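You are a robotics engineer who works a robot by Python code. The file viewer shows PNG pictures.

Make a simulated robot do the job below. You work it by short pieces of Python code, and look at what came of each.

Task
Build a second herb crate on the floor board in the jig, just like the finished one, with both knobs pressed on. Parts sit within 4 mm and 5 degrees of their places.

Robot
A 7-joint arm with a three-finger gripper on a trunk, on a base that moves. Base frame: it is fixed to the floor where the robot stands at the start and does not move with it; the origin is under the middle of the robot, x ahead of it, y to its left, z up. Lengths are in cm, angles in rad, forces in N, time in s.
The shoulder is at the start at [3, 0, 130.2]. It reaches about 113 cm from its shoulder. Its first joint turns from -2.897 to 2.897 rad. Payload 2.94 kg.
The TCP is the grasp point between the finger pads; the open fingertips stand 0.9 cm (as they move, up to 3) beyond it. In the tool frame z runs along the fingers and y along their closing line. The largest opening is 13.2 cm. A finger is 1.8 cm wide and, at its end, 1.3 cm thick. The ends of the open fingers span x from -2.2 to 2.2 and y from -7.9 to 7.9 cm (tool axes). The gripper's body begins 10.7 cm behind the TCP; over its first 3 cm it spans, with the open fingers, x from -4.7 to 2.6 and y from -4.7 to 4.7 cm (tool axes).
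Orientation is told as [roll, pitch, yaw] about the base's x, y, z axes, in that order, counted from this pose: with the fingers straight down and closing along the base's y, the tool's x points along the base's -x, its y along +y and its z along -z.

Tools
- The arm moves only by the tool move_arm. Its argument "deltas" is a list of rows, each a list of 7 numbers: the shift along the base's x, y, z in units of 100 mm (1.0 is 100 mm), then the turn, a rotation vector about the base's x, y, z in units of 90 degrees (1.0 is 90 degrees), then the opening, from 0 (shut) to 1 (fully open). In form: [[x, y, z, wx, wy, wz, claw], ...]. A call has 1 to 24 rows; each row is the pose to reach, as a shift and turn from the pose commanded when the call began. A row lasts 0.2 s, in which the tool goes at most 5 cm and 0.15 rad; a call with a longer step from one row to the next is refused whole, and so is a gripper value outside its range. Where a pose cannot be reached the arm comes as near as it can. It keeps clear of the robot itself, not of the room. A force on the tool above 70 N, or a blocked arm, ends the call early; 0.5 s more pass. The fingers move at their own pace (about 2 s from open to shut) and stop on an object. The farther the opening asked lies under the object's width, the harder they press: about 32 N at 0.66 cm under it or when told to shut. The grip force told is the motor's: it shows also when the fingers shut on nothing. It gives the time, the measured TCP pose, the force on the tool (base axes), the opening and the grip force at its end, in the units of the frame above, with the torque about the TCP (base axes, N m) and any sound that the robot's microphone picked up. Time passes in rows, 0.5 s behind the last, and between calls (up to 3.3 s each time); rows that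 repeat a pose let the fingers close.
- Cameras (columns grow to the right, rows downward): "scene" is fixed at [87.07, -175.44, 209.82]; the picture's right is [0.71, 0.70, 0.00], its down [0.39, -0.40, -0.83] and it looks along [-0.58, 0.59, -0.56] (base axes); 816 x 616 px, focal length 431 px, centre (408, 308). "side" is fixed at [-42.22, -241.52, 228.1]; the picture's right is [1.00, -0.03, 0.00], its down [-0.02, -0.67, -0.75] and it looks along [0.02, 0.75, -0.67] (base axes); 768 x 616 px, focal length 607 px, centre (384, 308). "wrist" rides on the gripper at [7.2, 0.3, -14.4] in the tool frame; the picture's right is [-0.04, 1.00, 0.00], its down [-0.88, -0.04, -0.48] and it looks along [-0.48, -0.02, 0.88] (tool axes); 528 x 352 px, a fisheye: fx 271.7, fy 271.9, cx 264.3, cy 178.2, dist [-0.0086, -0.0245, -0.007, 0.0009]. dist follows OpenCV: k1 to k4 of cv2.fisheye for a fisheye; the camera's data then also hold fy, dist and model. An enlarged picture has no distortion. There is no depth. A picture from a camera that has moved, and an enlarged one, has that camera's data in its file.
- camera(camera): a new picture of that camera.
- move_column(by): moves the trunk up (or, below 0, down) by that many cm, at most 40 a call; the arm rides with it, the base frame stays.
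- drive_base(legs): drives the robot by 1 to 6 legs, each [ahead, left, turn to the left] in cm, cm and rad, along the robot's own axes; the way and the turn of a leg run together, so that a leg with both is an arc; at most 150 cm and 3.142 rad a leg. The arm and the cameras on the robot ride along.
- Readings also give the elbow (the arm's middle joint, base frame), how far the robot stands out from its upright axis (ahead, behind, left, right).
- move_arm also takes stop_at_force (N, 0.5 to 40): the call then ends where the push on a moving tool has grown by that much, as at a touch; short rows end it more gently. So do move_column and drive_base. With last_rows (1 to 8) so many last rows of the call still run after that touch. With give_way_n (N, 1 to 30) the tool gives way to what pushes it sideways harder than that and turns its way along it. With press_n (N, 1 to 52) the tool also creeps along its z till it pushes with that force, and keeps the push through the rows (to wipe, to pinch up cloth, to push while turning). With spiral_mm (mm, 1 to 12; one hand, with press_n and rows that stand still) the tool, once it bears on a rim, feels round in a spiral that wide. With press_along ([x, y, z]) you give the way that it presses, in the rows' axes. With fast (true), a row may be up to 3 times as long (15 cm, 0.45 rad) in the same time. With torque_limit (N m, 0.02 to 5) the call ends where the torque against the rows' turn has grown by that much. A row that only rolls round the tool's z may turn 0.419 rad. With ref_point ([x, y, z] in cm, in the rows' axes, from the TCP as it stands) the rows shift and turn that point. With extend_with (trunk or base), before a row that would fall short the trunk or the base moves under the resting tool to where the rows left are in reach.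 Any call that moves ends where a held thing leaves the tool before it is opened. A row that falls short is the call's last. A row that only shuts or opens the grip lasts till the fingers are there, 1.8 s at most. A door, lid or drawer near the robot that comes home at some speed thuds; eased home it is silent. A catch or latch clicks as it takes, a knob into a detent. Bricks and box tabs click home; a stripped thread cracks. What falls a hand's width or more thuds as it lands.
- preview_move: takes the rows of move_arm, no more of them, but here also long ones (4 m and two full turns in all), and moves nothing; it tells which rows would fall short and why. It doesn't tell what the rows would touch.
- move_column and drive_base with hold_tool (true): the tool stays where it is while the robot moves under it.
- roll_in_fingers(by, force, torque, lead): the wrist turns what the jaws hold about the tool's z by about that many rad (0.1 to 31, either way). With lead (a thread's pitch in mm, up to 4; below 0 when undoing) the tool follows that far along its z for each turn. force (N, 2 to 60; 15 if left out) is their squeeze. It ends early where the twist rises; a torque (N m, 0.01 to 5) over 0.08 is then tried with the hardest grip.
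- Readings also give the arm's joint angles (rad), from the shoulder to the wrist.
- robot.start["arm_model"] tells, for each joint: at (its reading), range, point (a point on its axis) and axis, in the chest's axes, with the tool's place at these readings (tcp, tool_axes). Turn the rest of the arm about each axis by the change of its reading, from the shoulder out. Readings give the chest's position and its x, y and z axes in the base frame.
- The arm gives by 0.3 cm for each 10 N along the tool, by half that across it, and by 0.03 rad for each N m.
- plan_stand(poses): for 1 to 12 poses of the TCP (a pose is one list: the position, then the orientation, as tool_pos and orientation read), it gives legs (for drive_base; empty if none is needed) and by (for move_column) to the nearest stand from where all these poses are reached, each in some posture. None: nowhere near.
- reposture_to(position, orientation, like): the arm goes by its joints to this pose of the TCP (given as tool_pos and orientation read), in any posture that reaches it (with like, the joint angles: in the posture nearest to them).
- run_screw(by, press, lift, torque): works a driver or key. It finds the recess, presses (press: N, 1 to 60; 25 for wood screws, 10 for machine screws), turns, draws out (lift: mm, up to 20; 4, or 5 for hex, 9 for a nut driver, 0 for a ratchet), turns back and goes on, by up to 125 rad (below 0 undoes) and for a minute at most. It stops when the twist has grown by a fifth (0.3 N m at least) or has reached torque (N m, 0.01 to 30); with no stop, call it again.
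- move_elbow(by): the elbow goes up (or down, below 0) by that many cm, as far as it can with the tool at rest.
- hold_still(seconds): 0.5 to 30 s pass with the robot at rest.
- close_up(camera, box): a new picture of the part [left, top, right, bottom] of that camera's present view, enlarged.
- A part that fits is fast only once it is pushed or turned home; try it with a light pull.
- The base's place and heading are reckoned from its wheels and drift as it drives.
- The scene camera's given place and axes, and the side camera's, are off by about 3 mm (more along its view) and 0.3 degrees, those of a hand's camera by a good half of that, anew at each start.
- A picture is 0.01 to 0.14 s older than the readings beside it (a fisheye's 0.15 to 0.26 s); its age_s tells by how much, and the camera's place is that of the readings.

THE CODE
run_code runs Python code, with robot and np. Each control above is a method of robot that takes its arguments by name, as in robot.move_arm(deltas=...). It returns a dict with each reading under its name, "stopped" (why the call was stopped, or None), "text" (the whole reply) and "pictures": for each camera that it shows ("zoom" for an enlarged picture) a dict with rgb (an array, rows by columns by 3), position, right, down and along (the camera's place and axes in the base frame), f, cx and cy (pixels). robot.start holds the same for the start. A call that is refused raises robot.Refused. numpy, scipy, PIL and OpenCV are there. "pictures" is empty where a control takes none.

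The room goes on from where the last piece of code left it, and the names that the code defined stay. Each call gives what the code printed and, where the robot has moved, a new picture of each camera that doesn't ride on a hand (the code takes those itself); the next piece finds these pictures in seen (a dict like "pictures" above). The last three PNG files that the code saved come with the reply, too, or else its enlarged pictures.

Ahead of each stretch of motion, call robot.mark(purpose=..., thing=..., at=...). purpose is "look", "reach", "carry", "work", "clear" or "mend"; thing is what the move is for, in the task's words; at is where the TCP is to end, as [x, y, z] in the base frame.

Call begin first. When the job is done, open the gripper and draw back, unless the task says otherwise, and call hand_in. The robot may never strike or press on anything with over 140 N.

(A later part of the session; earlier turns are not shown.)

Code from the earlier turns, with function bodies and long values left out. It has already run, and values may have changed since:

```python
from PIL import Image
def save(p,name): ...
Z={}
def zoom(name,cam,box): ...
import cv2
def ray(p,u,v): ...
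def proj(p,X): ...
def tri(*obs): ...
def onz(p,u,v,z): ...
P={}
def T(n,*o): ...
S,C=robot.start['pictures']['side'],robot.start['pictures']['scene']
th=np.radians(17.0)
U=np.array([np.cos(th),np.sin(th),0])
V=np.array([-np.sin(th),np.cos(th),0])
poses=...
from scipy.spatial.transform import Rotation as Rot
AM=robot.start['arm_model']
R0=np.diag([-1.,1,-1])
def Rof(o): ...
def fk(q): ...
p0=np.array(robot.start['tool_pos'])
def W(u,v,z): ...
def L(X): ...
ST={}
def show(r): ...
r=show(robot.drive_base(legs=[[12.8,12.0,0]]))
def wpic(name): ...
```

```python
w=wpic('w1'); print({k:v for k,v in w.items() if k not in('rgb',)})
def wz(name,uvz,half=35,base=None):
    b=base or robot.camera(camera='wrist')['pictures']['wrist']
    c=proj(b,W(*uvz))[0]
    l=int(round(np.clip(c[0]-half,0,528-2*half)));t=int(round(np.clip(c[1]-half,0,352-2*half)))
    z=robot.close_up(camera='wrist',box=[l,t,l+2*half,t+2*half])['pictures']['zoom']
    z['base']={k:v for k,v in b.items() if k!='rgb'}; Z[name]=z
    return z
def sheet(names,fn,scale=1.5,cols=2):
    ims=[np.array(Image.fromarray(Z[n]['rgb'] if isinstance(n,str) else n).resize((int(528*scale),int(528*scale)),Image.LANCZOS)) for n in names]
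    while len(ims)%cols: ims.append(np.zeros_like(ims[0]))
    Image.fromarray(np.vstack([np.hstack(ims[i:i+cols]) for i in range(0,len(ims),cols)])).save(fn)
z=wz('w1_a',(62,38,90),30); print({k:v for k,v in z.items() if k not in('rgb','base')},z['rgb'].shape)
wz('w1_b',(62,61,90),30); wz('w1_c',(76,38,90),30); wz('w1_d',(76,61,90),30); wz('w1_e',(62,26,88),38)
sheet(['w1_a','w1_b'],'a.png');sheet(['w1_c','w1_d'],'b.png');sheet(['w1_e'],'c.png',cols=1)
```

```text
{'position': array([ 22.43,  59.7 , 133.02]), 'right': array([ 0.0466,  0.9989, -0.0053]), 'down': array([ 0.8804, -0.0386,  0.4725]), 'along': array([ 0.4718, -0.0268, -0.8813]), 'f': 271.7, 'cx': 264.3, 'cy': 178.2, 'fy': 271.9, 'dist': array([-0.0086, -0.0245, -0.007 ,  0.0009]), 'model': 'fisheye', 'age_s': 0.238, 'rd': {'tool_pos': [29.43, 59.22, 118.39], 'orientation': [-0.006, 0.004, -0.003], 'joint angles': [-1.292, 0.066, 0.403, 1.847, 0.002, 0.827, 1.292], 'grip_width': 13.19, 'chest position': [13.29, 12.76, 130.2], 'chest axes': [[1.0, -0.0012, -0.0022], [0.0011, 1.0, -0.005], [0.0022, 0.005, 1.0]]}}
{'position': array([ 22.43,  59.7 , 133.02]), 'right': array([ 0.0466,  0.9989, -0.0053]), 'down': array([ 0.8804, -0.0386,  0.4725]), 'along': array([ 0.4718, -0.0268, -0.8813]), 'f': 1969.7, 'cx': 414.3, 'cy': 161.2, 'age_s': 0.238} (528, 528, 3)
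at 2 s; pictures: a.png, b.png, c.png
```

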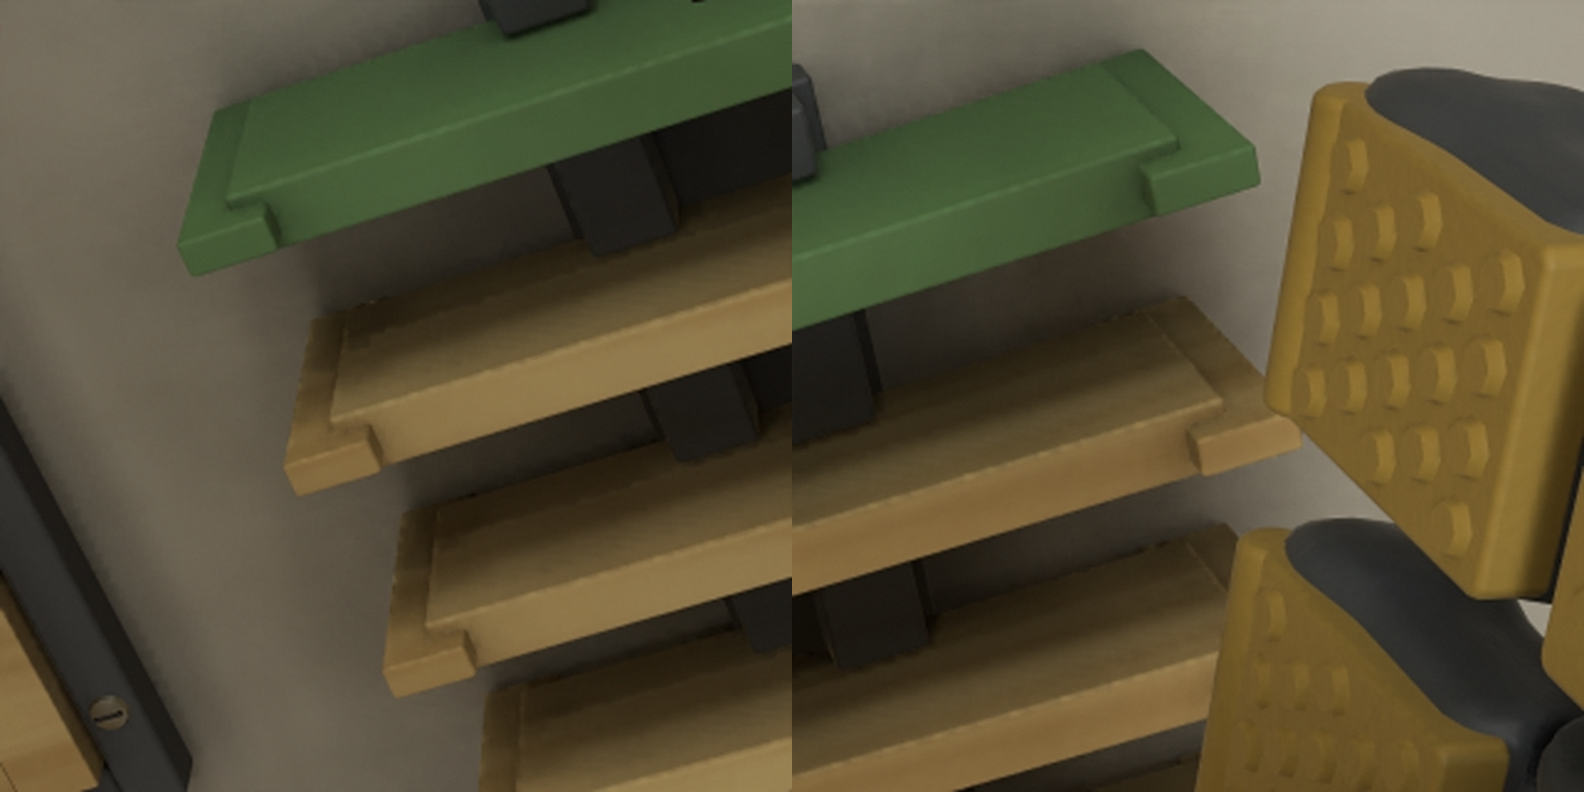

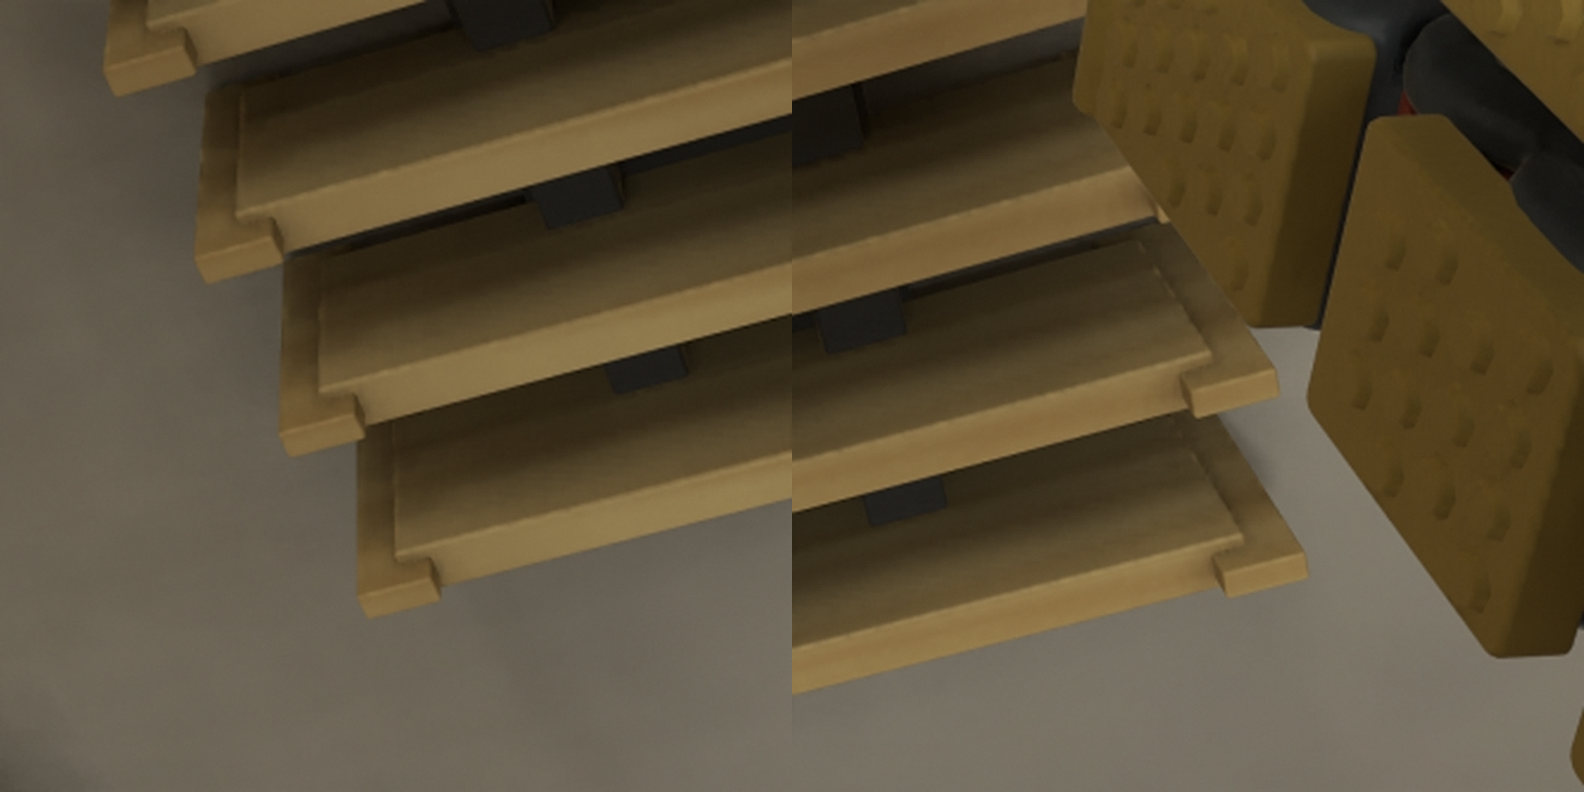

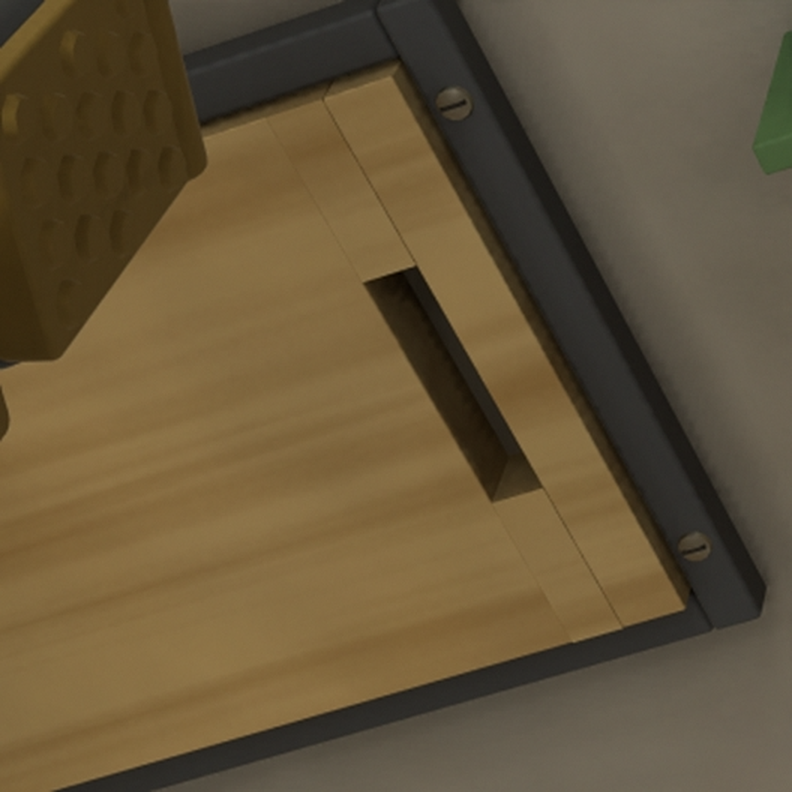

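```python
from scipy.interpolate import PchipInterpolator
GMAX=13.2
def cur():
    r=ST['r']; return L(r['tool_pos']), np.array(r['orientation'])
def ease(t): return t*t*(3-2*t)
def rowsfrom(dp,drv,g):
    return [[*(float(x) for x in (W(*p))/10),*(float(x) for x in np.array(w)/(np.pi/2)),float(np.clip(gg/GMAX,0,1))] for p,w,gg in zip(dp,drv,g)]
def path(pts,rad=4.0,n=400):
    pts=[np.array(p,float) for p in pts]; out=[pts[0]]
    for i in range(1,len(pts)-1):
        a,b,c=pts[i-1],pts[i],pts[i+1]; rr=rad[i-1] if np.ndim(rad) else rad
        la,lc=np.linalg.norm(a-b),np.linalg.norm(c-b)
        p=b+(a-b)/la*min(rr,la*(0.5 if i>1 else 1)); q=b+(c-b)/lc*min(rr,lc*(0.5 if i<len(pts)-2 else 1))
        for t in np.linspace(0,1,15): out.append((1-t)**2*p+2*t*(1-t)*b+t*t*q)
    out.append(pts[-1]); out=np.array(out)
    s=np.r_[0,np.cumsum(np.linalg.norm(np.diff(out,axis=0),axis=1)+1e-9)]
    return out,s
def plan(way,yaw=None,g=None,rad=4.0,speed=3.0,rot=(0,1),gspan=(0,1),rp=(0,0),nmin=3,start=None,g0=None,turn=None,hold=0,n=None):
    # way: local u,v,z waypoints; yaw in deg relative to the table's axes; rp: lean about local u,v (rad)
    p0,o=cur() if start is None else start
    pts,s=path([p0]+list(way),rad)
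    y0=o[2]-th
    dy=0 if yaw is None else (np.radians(yaw)-y0+np.pi)%(2*np.pi)-np.pi
    if turn is not None and abs(dy)>0.5 and np.sign(dy)!=turn: dy+=turn*2*np.pi
    Rc=Rot.from_euler('xyz',o)
    if rp is None: tilt=np.zeros(3)
    else:
        Rt=Rot.from_rotvec(rp[0]*U+rp[1]*V)*Rot.from_euler('z',o[2]+dy)
        tilt=(Rt*(Rot.from_euler('z',dy)*Rc).inv()).as_rotvec()
    if n is None: n=int(max(nmin,np.ceil(s[-1]/speed)))
    while True:
        t=np.arange(1,n+1)/n
        a=min(0.5,3.0/n); tt=np.linspace(0,1,501); vel=np.clip(np.minimum(tt,1-tt)/a,0,1); cum=np.cumsum(vel); cum=(cum-cum[0])/(cum[-1]-cum[0]); e=np.interp(t,tt,cum)
        dp=np.stack([np.interp(e*s[-1],s,pts[:,k]) for k in range(3)],1)-p0
        f=np.clip((e-rot[0])/(rot[1]-rot[0]),0,1)
        if np.max(np.linalg.norm(np.diff(np.vstack([np.zeros(3),dp]),axis=0),axis=1))<4.9 and np.max(np.diff(np.r_[0,f]))*np.hypot(dy,np.linalg.norm(tilt))<0.147: break
        n+=1
    Rs=[Rot.from_rotvec(tilt*k)*Rot.from_euler('z',dy*k) for k in f]
    g0=ST.get('g',GMAX) if g0 is None else g0
    g=g0 if g is None else g
    gs=np.where(e>=gspan[0],g,g0)
    dp=list(dp);gs=list(gs)
    for _ in range(hold): dp.append(dp[-1]);Rs.append(Rs[-1]);gs.append(gs[-1])
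    return np.array(dp),Rs,gs
LOG=[]
def run(pl,**kw):
    dp,Rs,gs=pl; bp=np.zeros(3);bR=Rot.identity()
    for i in range(0,len(dp),24):
        rows=rowsfrom(dp[i:i+24]-bp,[(R*bR.inv()).as_rotvec() for R in Rs[i:i+24]],gs[i:i+24])
        r=robot.move_arm(deltas=rows,**kw); j=min(i+24,len(dp))-1; bp=dp[j];bR=Rs[j]; ST['g']=gs[j]; LOG.append(r)
        if r['stopped']: break
    print('rows',len(dp)); return show(r)
def go(way,kw={},**k): return run(plan(way,**k),**kw)
def mark(p,t,uvz): robot.mark(purpose=p,thing=t,at=[round(float(x),1) for x in W(*uvz)])
# tool pose at rest from the camera's data
w0=robot.start
Rc0=np.array([[0.0424,0.9991,-0.002],[0.8789,-0.0363,0.4758],[0.4753,-0.0219,-0.8796]]).T
Rtc=Rof(w0['orientation']).T@Rc0; ttc=np.array([7.2,0.3,-14.4])
def camR(p): return np.array([p['right'],p['down'],p['along']]).T
def tool_from_cam(p):
    Rt=camR(p)@Rtc.T; return p['position']-Rt@ttc, Rot.from_matrix(Rt@R0).as_euler('xyz')
tp,to=tool_from_cam(Z['w1']); print(tp,to)
mark('reach','first end panel',(63,14,113))
r=go([(63,14,113)],yaw=0,g=4.5,start=(L(tp),to))
w=wpic('w2'); print(r['pictures'].keys()); print(tool_from_cam(w),r['tool_pos'],r['orientation'],r['joint angles'],r['chest position'])
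```

```text
[ 29.55940761  59.29399339 118.58672262] [-0.00518622  0.00480913 -0.00429781]
rows 13
t 5.8 uvz [ 62.82  13.83 113.15] rp [0.003 0.003] yaw_rel 0.13 Fuvz [0.5 0.  0.8] Tuvz [0.03 0.   0.  ] grip 4.49 0.1 stopped None
   > joints allow a turn about the tool's z of: [2.793, -3.142]
dict_keys([])
(array([ 55.97854854,  31.46567358, 113.24330043]), array([0.00158078, 0.00203984, 0.29709717])) [56.03, 31.59, 113.15] [0.003, 0.003, 0.299] [-0.452, 0.024, 0.492, 1.955, 0.005, 0.668, 0.148] [13.39, 12.21, 130.06]
at 6 s; pictures: scene, side, w2.png
```

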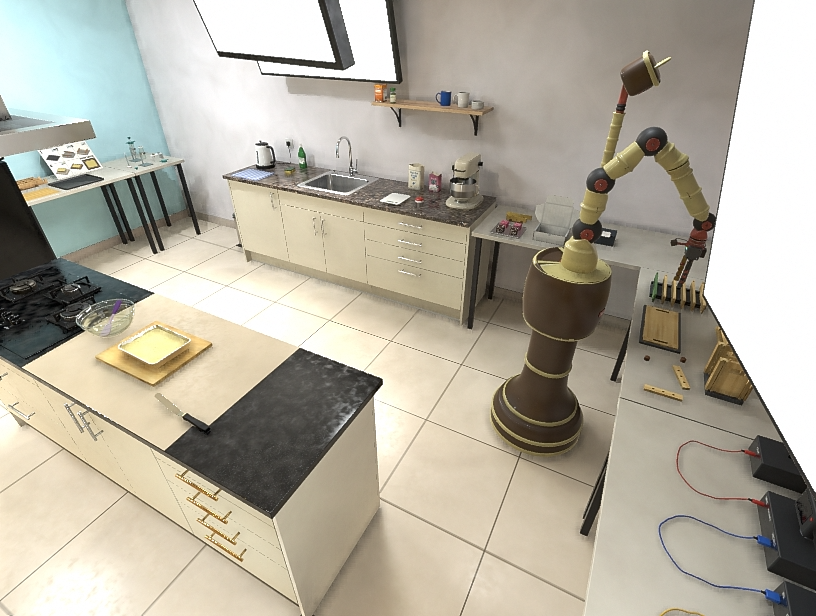

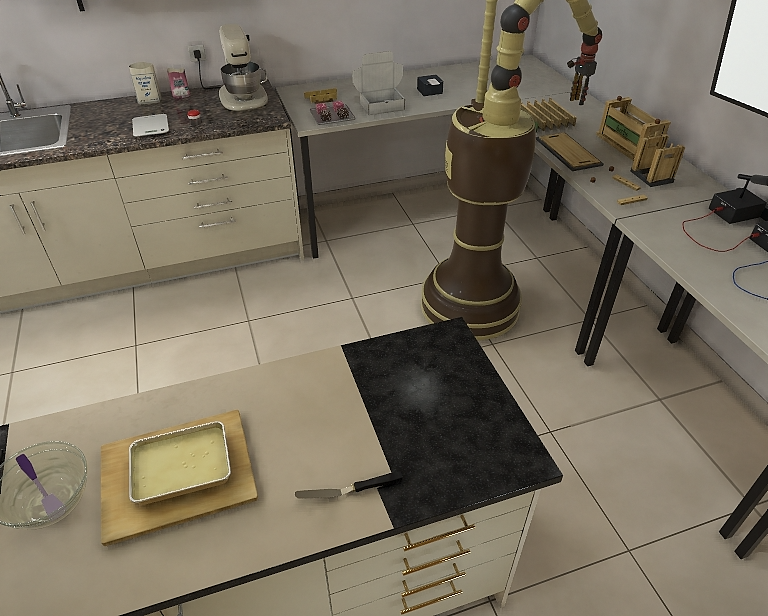

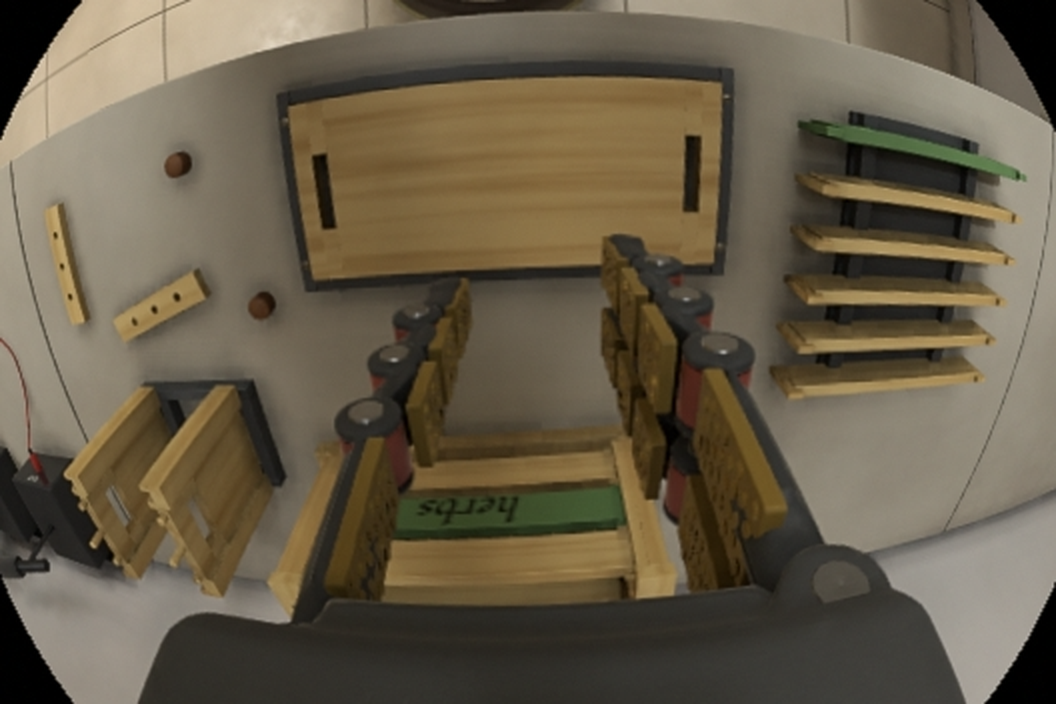

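```python
import time
PAN={}
def pano(name,cols=range(0,457,65),rows=range(0,281,62),size=72):
    b=robot.camera(camera='wrist')['pictures']['wrist']; tiles=[]
    for t in rows:
        for l in cols:
            try: tiles.append(robot.close_up(camera='wrist',box=[l,t,l+size,t+size])['pictures']['zoom'])
            except robot.Refused as e: print('ref',l,t,e)
    PAN[name]=dict(base=b,tiles=tiles,rd={k:v for k,v in ST['r'].items() if k not in('pictures','text')}); return PAN[name]
def sample(pn,D):
    # D: ray directions (...,3) in the base frame, in the camera's given pose
    sh=D.shape[:-1]; D=D.reshape(-1,3); best=np.full(len(D),-1e9); out=np.zeros((len(D),3),np.uint8)
    for z in pn['tiles']:
        c=D@camR(z); ok=c[:,2]>0.05
        if not ok.any(): continue
        x=z['f']*c[:,0]/np.maximum(c[:,2],.05)+z['cx']-0.5; y=z['f']*c[:,1]/np.maximum(c[:,2],.05)+z['cy']-0.5
        h,w=z['rgb'].shape[:2]; m=np.minimum(np.minimum(x,w-1-x),np.minimum(y,h-1-y)); sel=ok&(m>0)&(m>best)
        if sel.any():
            im=cv2.remap(z['rgb'],x.reshape(sh).astype(np.float32),y.reshape(sh).astype(np.float32),cv2.INTER_CUBIC).reshape(-1,3)
            out[sel]=im[sel]; best[sel]=m[sel]
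    return out.reshape(*sh,3)
CAL=dict(t=np.zeros(3),r=np.zeros(3),views={})
def campose(name):
    b=PAN[name]['base']; R=camR(b); vt,vr=CAL['views'].get(name,(np.zeros(3),np.zeros(3)))
    if PAN[name].get('fixed'):
        vt,vr=CAL['views'].get(PAN[name]['fixed'],(np.zeros(3),np.zeros(3))); return b['position']+vt, Rot.from_rotvec(vr).as_matrix()@R
    return b['position']+R@CAL['t']+vt, Rot.from_rotvec(vr).as_matrix()@R@Rot.from_rotvec(CAL['r']).as_matrix()
OR={}
def ortho(name,u,v,z,hu,hv,s=50,gain=1.25):
    # columns: +v, rows: +u ; s px per cm
    uu,vv=np.meshgrid(u-hu+(np.arange(int(2*hu*s))+.5)/s,v-hv+(np.arange(int(2*hv*s))+.5)/s,indexing='ij')
    X=uu[...,None]*U+vv[...,None]*V+np.array([0,0,z]); c,R=campose(name)
    D=(X-c)@R@camR(PAN[name]['base']).T
    im=np.clip(sample(PAN[name],D/np.linalg.norm(D,axis=-1,keepdims=True))*gain,0,255).astype(np.uint8)
    return dict(im=im,name=name,u0=u-hu,v0=v-hv,z=z,s=s,c=c,R=R)
def osheet(fn,os_):
    h=max(o['im'].shape[0] for o in os_); x=0; ims=[]
    for o in os_:
        o['x0']=x; x+=o['im'].shape[1]; ims.append(np.pad(o['im'],((0,h-o['im'].shape[0]),(0,0),(0,0))))
    OR[fn]=os_; Image.fromarray(np.hstack(ims)).save(fn+'.png')
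OBS={}
def pick(fn,label,x,y):
    o=[o for o in OR[fn] if o['x0']<=x][-1]
    u,v=o['u0']+y/o['s'],o['v0']+(x-o['x0'])/o['s']
    d=(W(u,v,o['z'])-o['c'])@o['R']; d/=np.linalg.norm(d)
    if label: OBS.setdefault(label,{})[o['name']]=d
    return round(u,3),round(v,3)
PAN['w1']=dict(base=Z['w1'],tiles=[Z['w1_'+k] for k in 'abcde'])
t0=time.time(); pano('w2'); print(time.time()-t0,[z['f'] for z in PAN['w2']['tiles']])
osheet('a',[ortho('w2',62,-2,88,9,5),ortho('w2',62,26,88,9,5),ortho('w1',62,26,88,9,5)])
zoom('s_hand','side',[555,45,615,115]); zoom('c_hand','scene',[660,230,715,295])
```

```text
39.830994606018066 [325.4, 758.1, 1133.1, 1352.8, 1356.2, 1140.4, 771.5, 324.9, 271.9, 1037.2, 1507.6, 1733.2, 1736.0, 1516.2, 1050.6, 271.8, 661.1, 1226.7, 1670.0, 1922.9, 1922.9, 1675.4, 1239.8, 675.9, 599.1, 1158.0, 1611.3, 1875.1, 1878.4, 1621.2, 1170.9, 613.4, 290.5, 935.0, 1393.9, 1594.2, 1596.6, 1401.3, 946.8, 290.2]
at 6 s; pictures: a.png, s_hand.png, c_hand.png
```

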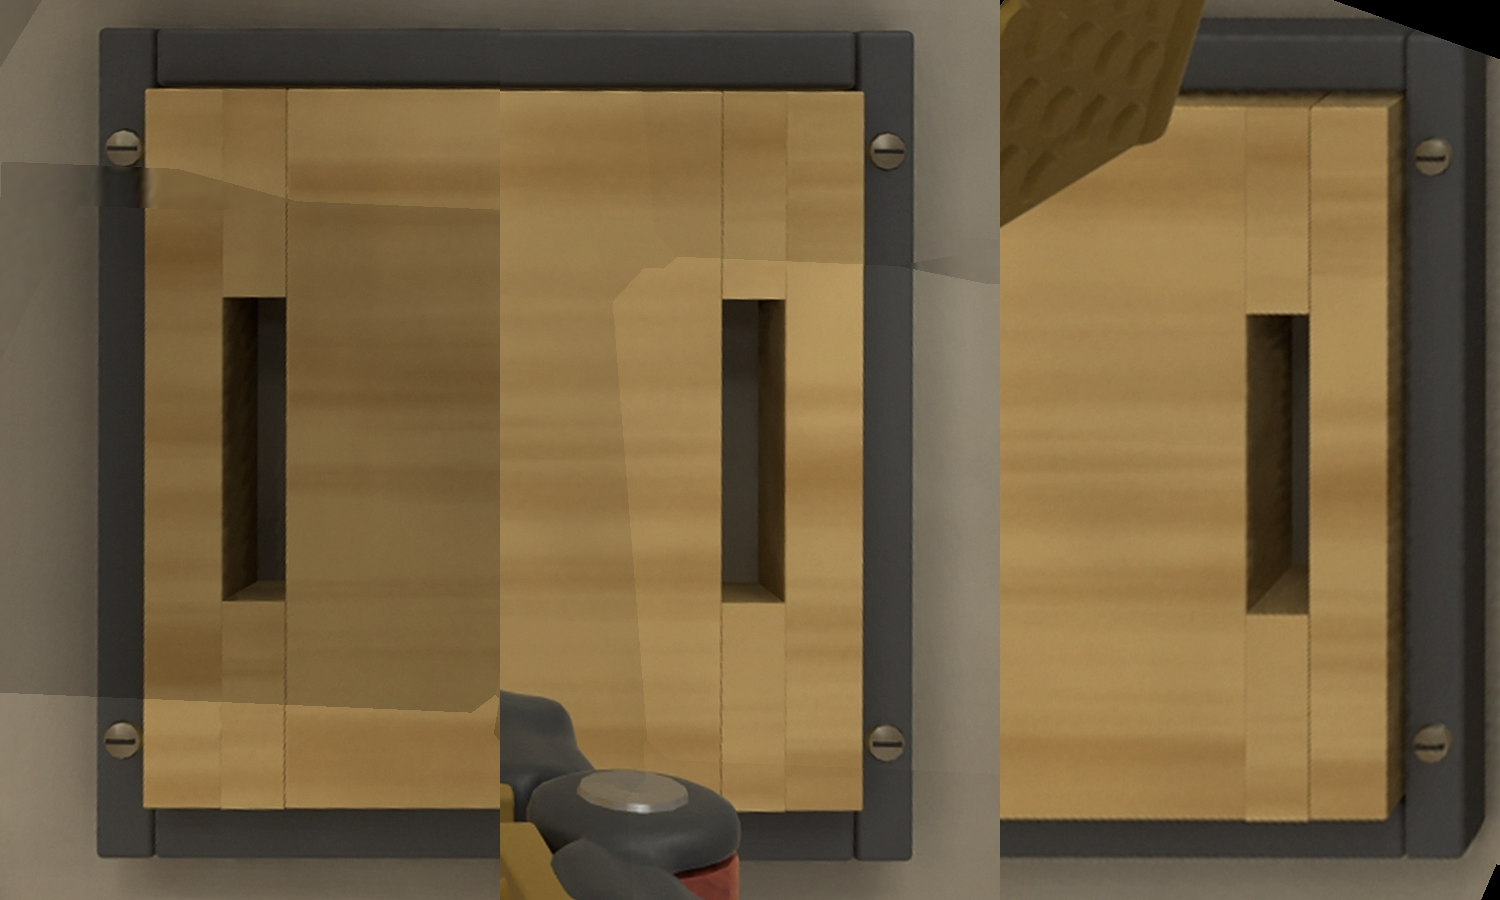

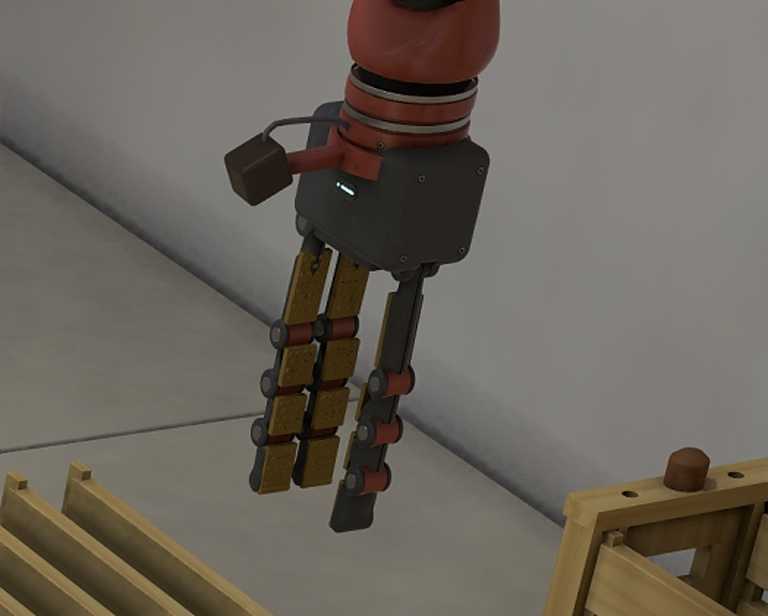

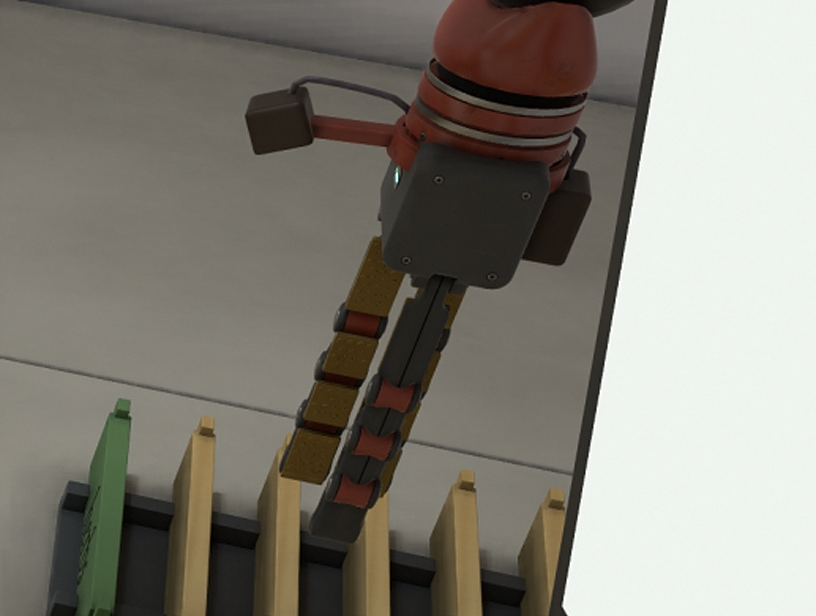

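```python
def picks(fn,d):
    for k,v in d: print(k,pick(fn,k,*v),end='; ')
    print()
picks('a',[('board NL',(146,89.5)),('board NR',(144,807)),('slotN d',(223,297)),('slotN a',(286.5,297.5)),('slotN b',(285.5,601)),('slotN c',(222,601)),('scrN1',(123,148)),('scrN2',(122,740.5)),
('slotF d',(722.5,299)),('slotF a',(785.5,299.5)),('slotF b',(785,602)),('slotF c',(721.5,602)),('board FL',(863.5,92.5)),('board FR',(862,810)),('scrF1',(887.5,151)),('scrF2',(886,743.5)),
('slotF d',(1246.5,314)),('slotF a',(1309,314)),('slotF b',(1309,614)),('slotF c',(1246.5,614)),('board FL',(1387,107.5)),('board FR',(1387,820)),('scrF1',(1432,157)),('scrF2',(1431.5,744.5))])
osheet('a',[ortho('w2',69,37.5,91.1,13,3,40),ortho('w2',69,61.5,91.1,13,3,40),ortho('w1',69,37.5,91.1,13,3,40),ortho('w1',69,61.5,91.1,13,3,40)])
osheet('b',[ortho('w2',85.5,-21.5,103.3,10,10,45)])
osheet('c',[ortho('w2',65,-24,87.55,11,17,40)])
```

```text
board NL (54.79, -4.08); board NR (69.14, -4.12); slotN d (58.94, -2.54); slotN a (58.95, -1.27); slotN b (65.02, -1.29); slotN c (65.02, -2.56); scrN1 (55.96, -4.54); scrN2 (67.81, -4.56); slotF d (58.98, 25.45); slotF a (58.99, 26.71); slotF b (65.04, 26.7); slotF c (65.04, 25.43); board FL (54.85, 28.27); board FR (69.2, 28.24); scrF1 (56.02, 28.75); scrF2 (67.87, 28.72); slotF d (59.28, 25.93); slotF a (59.28, 27.18); slotF b (65.28, 27.18); slotF c (65.28, 25.93); board FL (55.15, 28.74); board FR (69.4, 28.74); scrF1 (56.14, 29.64); scrF2 (67.89, 29.63);
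at 6 s; pictures: a.png, b.png, c.png
```

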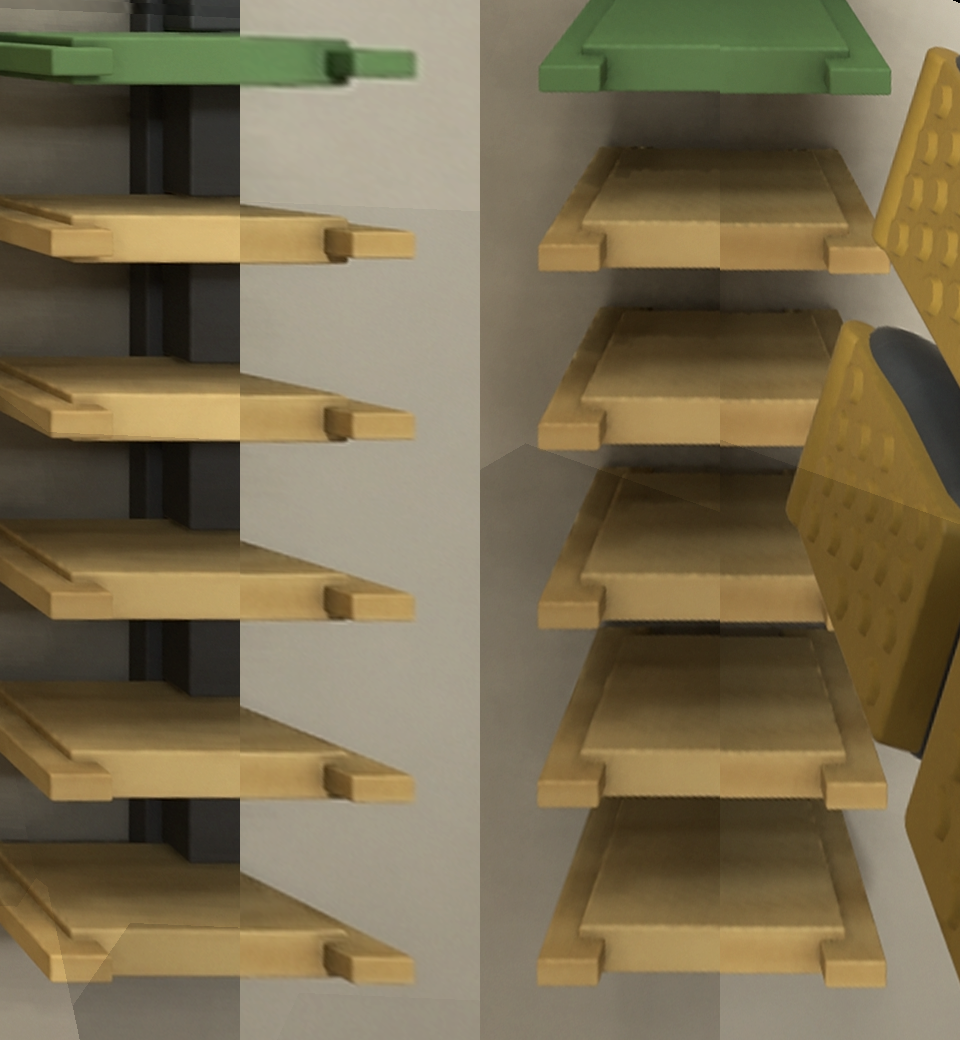

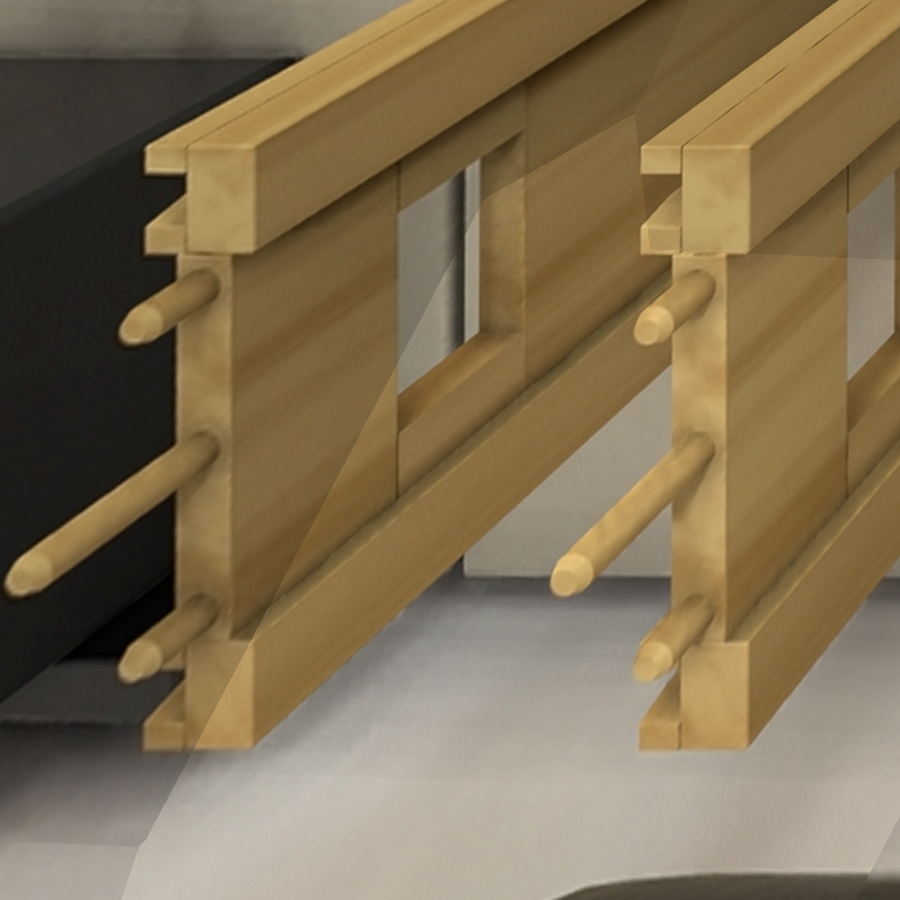

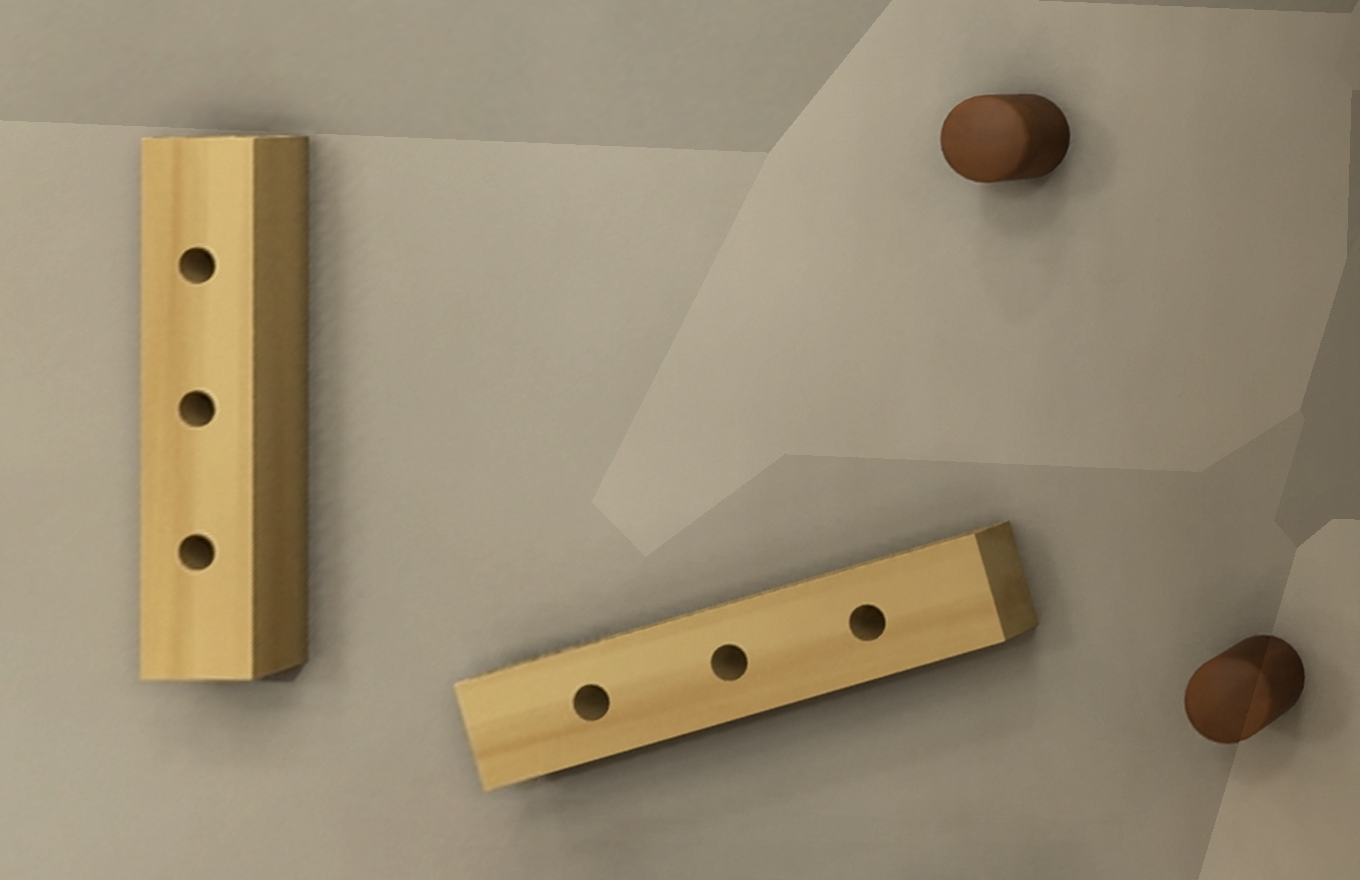

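```python
d=[]
for i,(y2n,y2f,y1n,y1f) in enumerate(zip([62,243,423,605,786,967],[64,245,426,607,789,970],[80,258,436,615,793,972],[81,260,None,None,795,973])):
    d+=[('nubN%d'%i,(82-0.2*i,y2n)),('nubF%d'%i,(383.5-0.2*i,y2f)),('nubN%d'%i,(570-0.3*i,y1n))]
    if y1f: d.append(('nubF%d'%i,(860-0.9*i,y1f)))
picks('a',d)
picks('b',[('pN c1',(145,149)),('pN c2',(257,149)),('pN c3',(253,749)),('pN c4',(143,750)),('pN w1',(232,254)),('pF c1',(641,149)),('pF c2',(751,149)),('pF c3',(748,749)),('pF c4',(640,750)),('pF w1',(727,254)),
('pN peg1',(135,331)),('pN peg2',(21,582)),('pN peg3',(134,668)),('pF peg1',(651,329)),('pF peg2',(567,578)),('pF peg3',(650,666))])
picks('c',[('barB h1',(197,265.5)),('barB h2',(197,408.5)),('barB h3',(196.5,552)),('barA h1',(867,622.5)),('barA h2',(729,662.5)),('barA h3',(591,702.5)),('barB c1',(253,138)),('barB c2',(141,138)),('barB c3',(140,680)),('barB c4',(252,680)),('barA c1',(974,534)),('barA c2',(1005,641)),('barA c3',(485,791)),('barA c4',(454,685))])
mark('reach','first end panel',(85.4,-16,111))
r=go([(85.4,-16,111)],yaw=0,g=4.5)
w=wpic('w3'); print(tool_from_cam(w),r['tool_pos'],r['orientation'],r['joint angles'],r['chest position'])
pano('w3');
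osheet('a',[ortho('w3',85.5,-21.5,103.3,10,10,45)])
osheet('b',[ortho('w3',85.5,-21.5,88.3,12,14,40)])
```

```text
nubN0 (57.55, 36.55); nubF0 (57.6, 62.087); nubN0 (58.0, 36.75); nubF0 (58.025, 62.0); nubN1 (62.075, 36.545); nubF1 (62.125, 62.083); nubN1 (62.45, 36.742); nubF1 (62.5, 61.977); nubN2 (66.575, 36.54); nubF2 (66.65, 62.078); nubN2 (66.9, 36.735); nubN3 (71.125, 36.535); nubF3 (71.175, 62.072); nubN3 (71.375, 36.727); nubN4 (75.65, 36.53); nubF4 (75.725, 62.068); nubN4 (75.825, 36.72); nubF4 (75.875, 61.91); nubN5 (80.175, 36.525); nubF5 (80.25, 62.062); nubN5 (80.3, 36.712); nubF5 (80.325, 61.888); 
pN c1 (78.811, -28.278); pN c2 (78.811, -25.789); pN c3 (92.144, -25.878); pN c4 (92.167, -28.322); pN w1 (81.144, -26.344); pF c1 (78.811, -17.256); pF c2 (78.811, -14.811); pF c3 (92.144, -14.878); pF c4 (92.167, -17.278); pF w1 (81.144, -15.344); pN peg1 (82.856, -28.5); pN peg2 (88.433, -31.033); pN peg3 (90.344, -28.522); pF peg1 (82.811, -17.033); pF peg2 (88.344, -18.9); pF peg3 (90.3, -17.056); 
barB h1 (60.638, -36.075); barB h2 (64.213, -36.075); barB h3 (67.8, -36.087); barA h1 (69.562, -19.325); barA h2 (70.562, -22.775); barA h3 (71.562, -26.225); barB c1 (57.45, -34.675); barB c2 (57.45, -37.475); barB c3 (71.0, -37.5); barB c4 (71.0, -34.7); barA c1 (67.35, -16.65); barA c2 (70.025, -15.875); barA c3 (73.775, -28.875); barA c4 (71.125, -29.65); 
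rows 13
t 8.9 uvz [ 85.35 -16.19 111.13] rp [-0.002 -0.006] yaw_rel 0.13 Fuvz [-1.4 -0.3  0. ] Tuvz [0.03 0.04 0.  ] grip 4.49 0.1 stopped None
   > joints allow a turn about the tool's z of: [3.316, -2.618]
(array([ 86.27155324,   9.56947359, 111.0777467 ]), array([-0.00158856, -0.00525721,  0.29680439])) [86.35, 9.47, 111.13] [-0.002, -0.006, 0.299] [0.035, 0.609, 0.316, 1.255, 0.002, 0.949, -0.335] [13.63, 12.03, 130.06]
at 9 s; pictures: scene, side, w3.png, a.png, b.png
```

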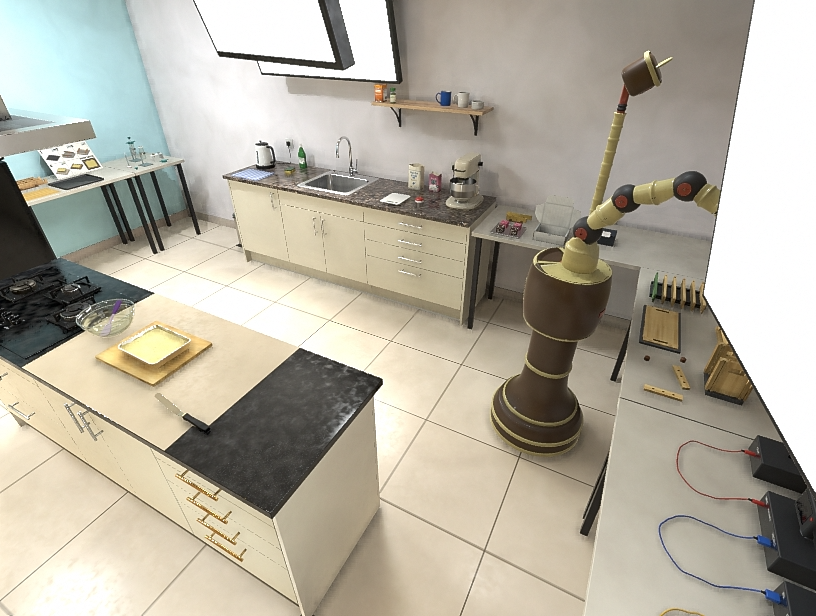

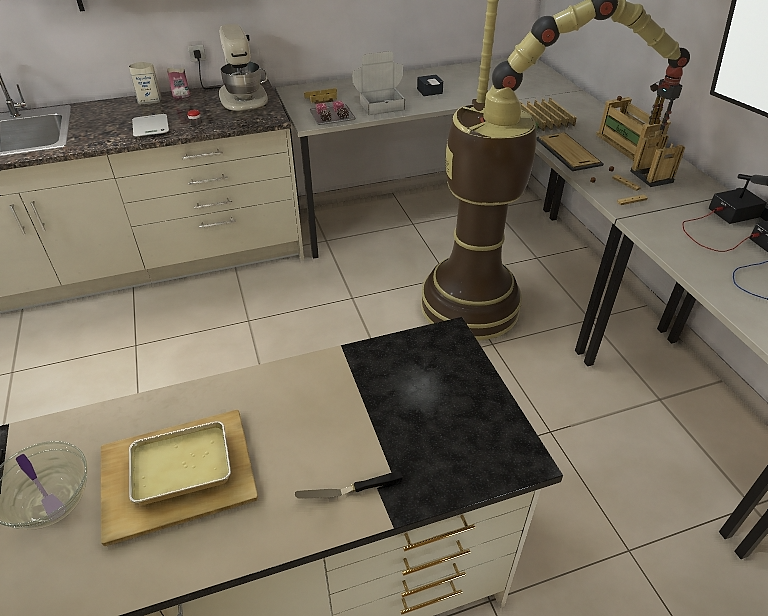

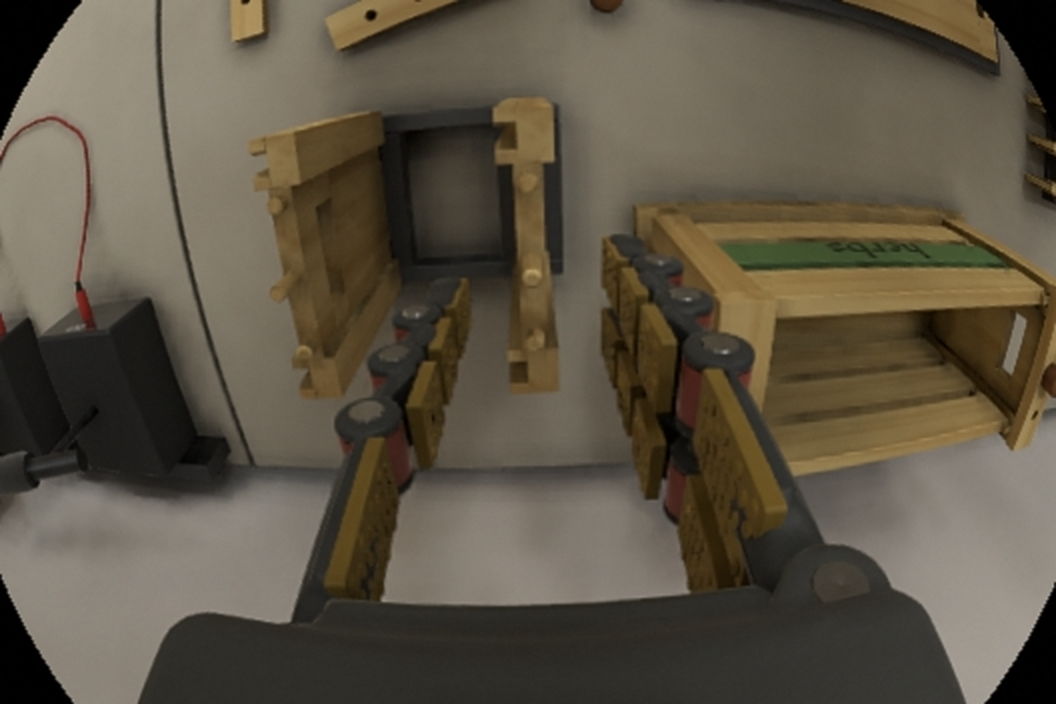

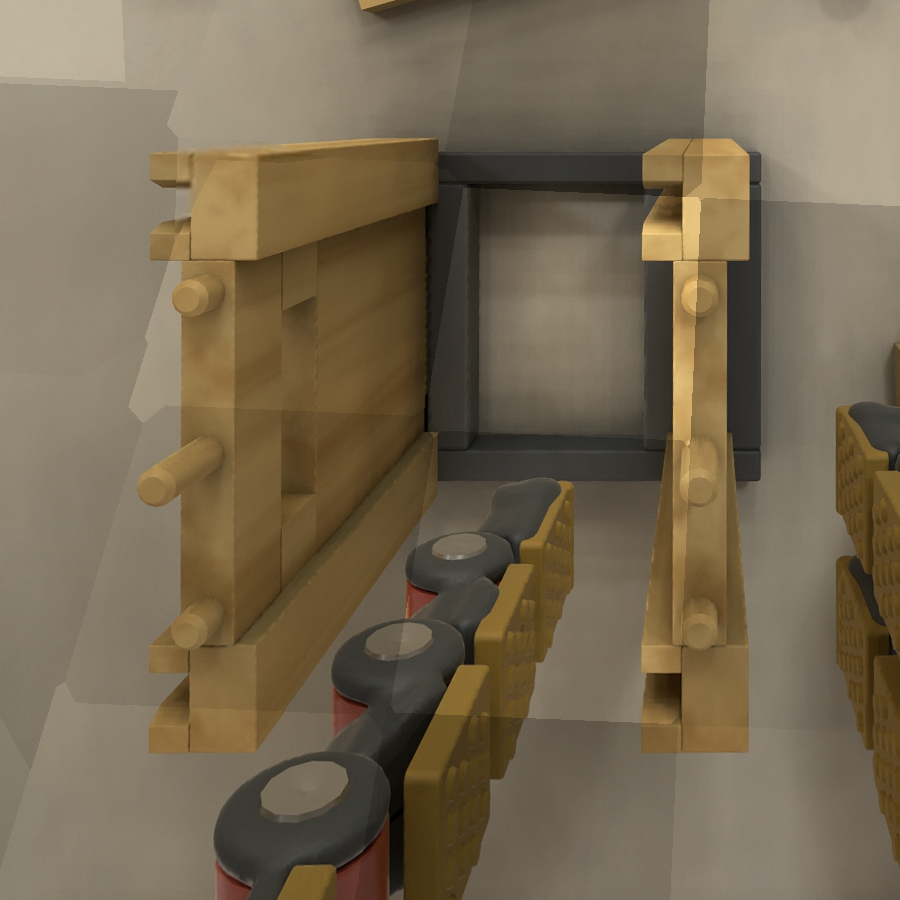

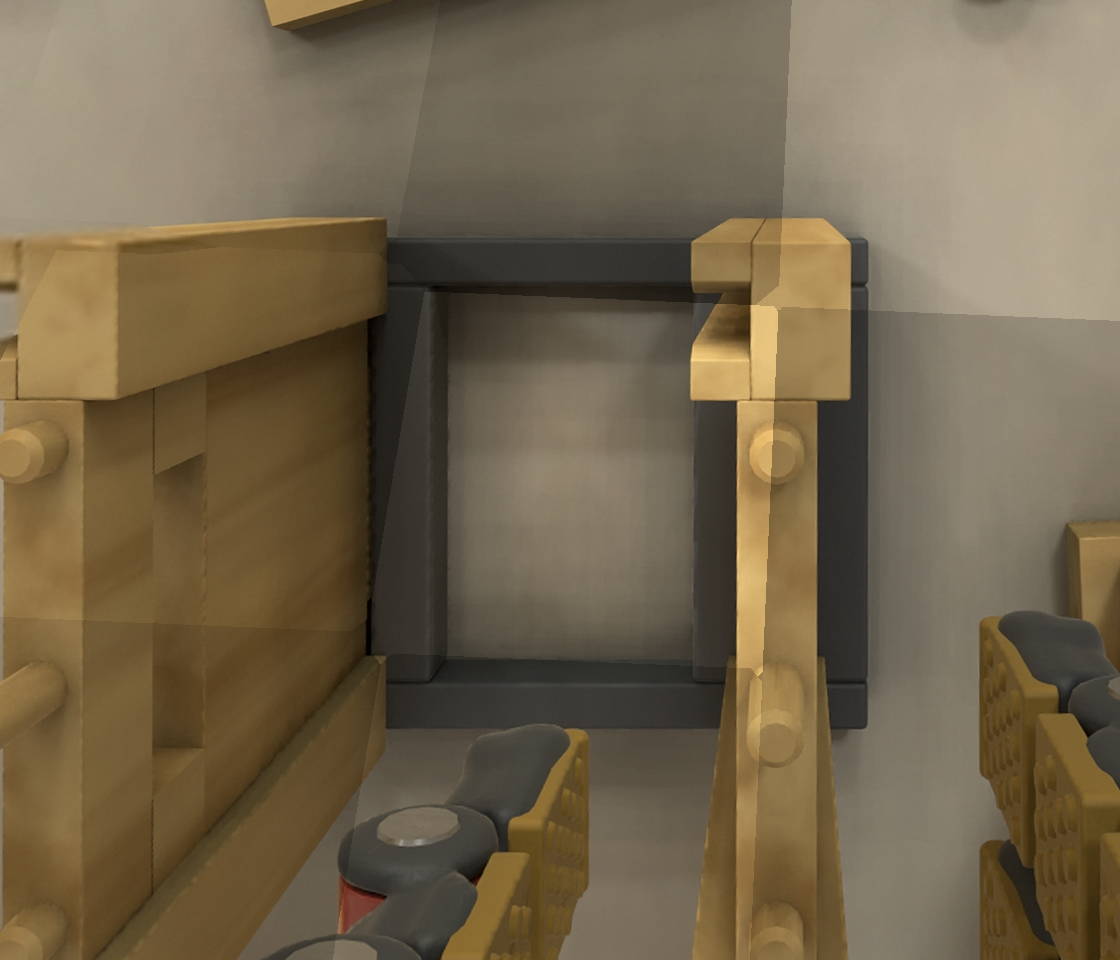

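```python
picks('a',[('pN c1',(150.5,154)),('pN c2',(258.5,155)),('pN c3',(257,751.5)),('pN c4',(149.5,752)),('pN w1',(235,261)),('pF c1',(643,154.5)),('pF c2',(749.5,154.5)),('pF c3',(748,752)),('pF c4',(641.5,752)),('pF w1',(727,261)),
('pN peg1',(188,299)),('pN peg2',(153,489)),('pN peg3',(187,633)),('pF peg1',(700,299)),('pF peg2',(698,490)),('pF peg3',(699,634))])
osheet('a',[ortho('w3',70,-28,87.55,6,12,40),ortho('w3',68,27,88,6,5,40)])
osheet('b',[ortho('w3',88,14,103,12,22,30)])
osheet('c',[ortho('w2',82,14,88,6,22,30)])
```

```text
pN c1 (78.922, -28.156); pN c2 (78.944, -25.756); pN c3 (92.2, -25.789); pN c4 (92.211, -28.178); pN w1 (81.3, -26.278); pF c1 (78.933, -17.211); pF c2 (78.933, -14.844); pF c3 (92.211, -14.878); pF c4 (92.211, -17.244); pF w1 (81.3, -15.344); pN peg1 (82.144, -27.322); pN peg2 (86.367, -28.1); pN peg3 (89.567, -27.344); pF peg1 (82.144, -15.944); pF peg2 (86.389, -15.989); pF peg3 (89.589, -15.967);
at 9 s; pictures: a.png, b.png, c.png
```

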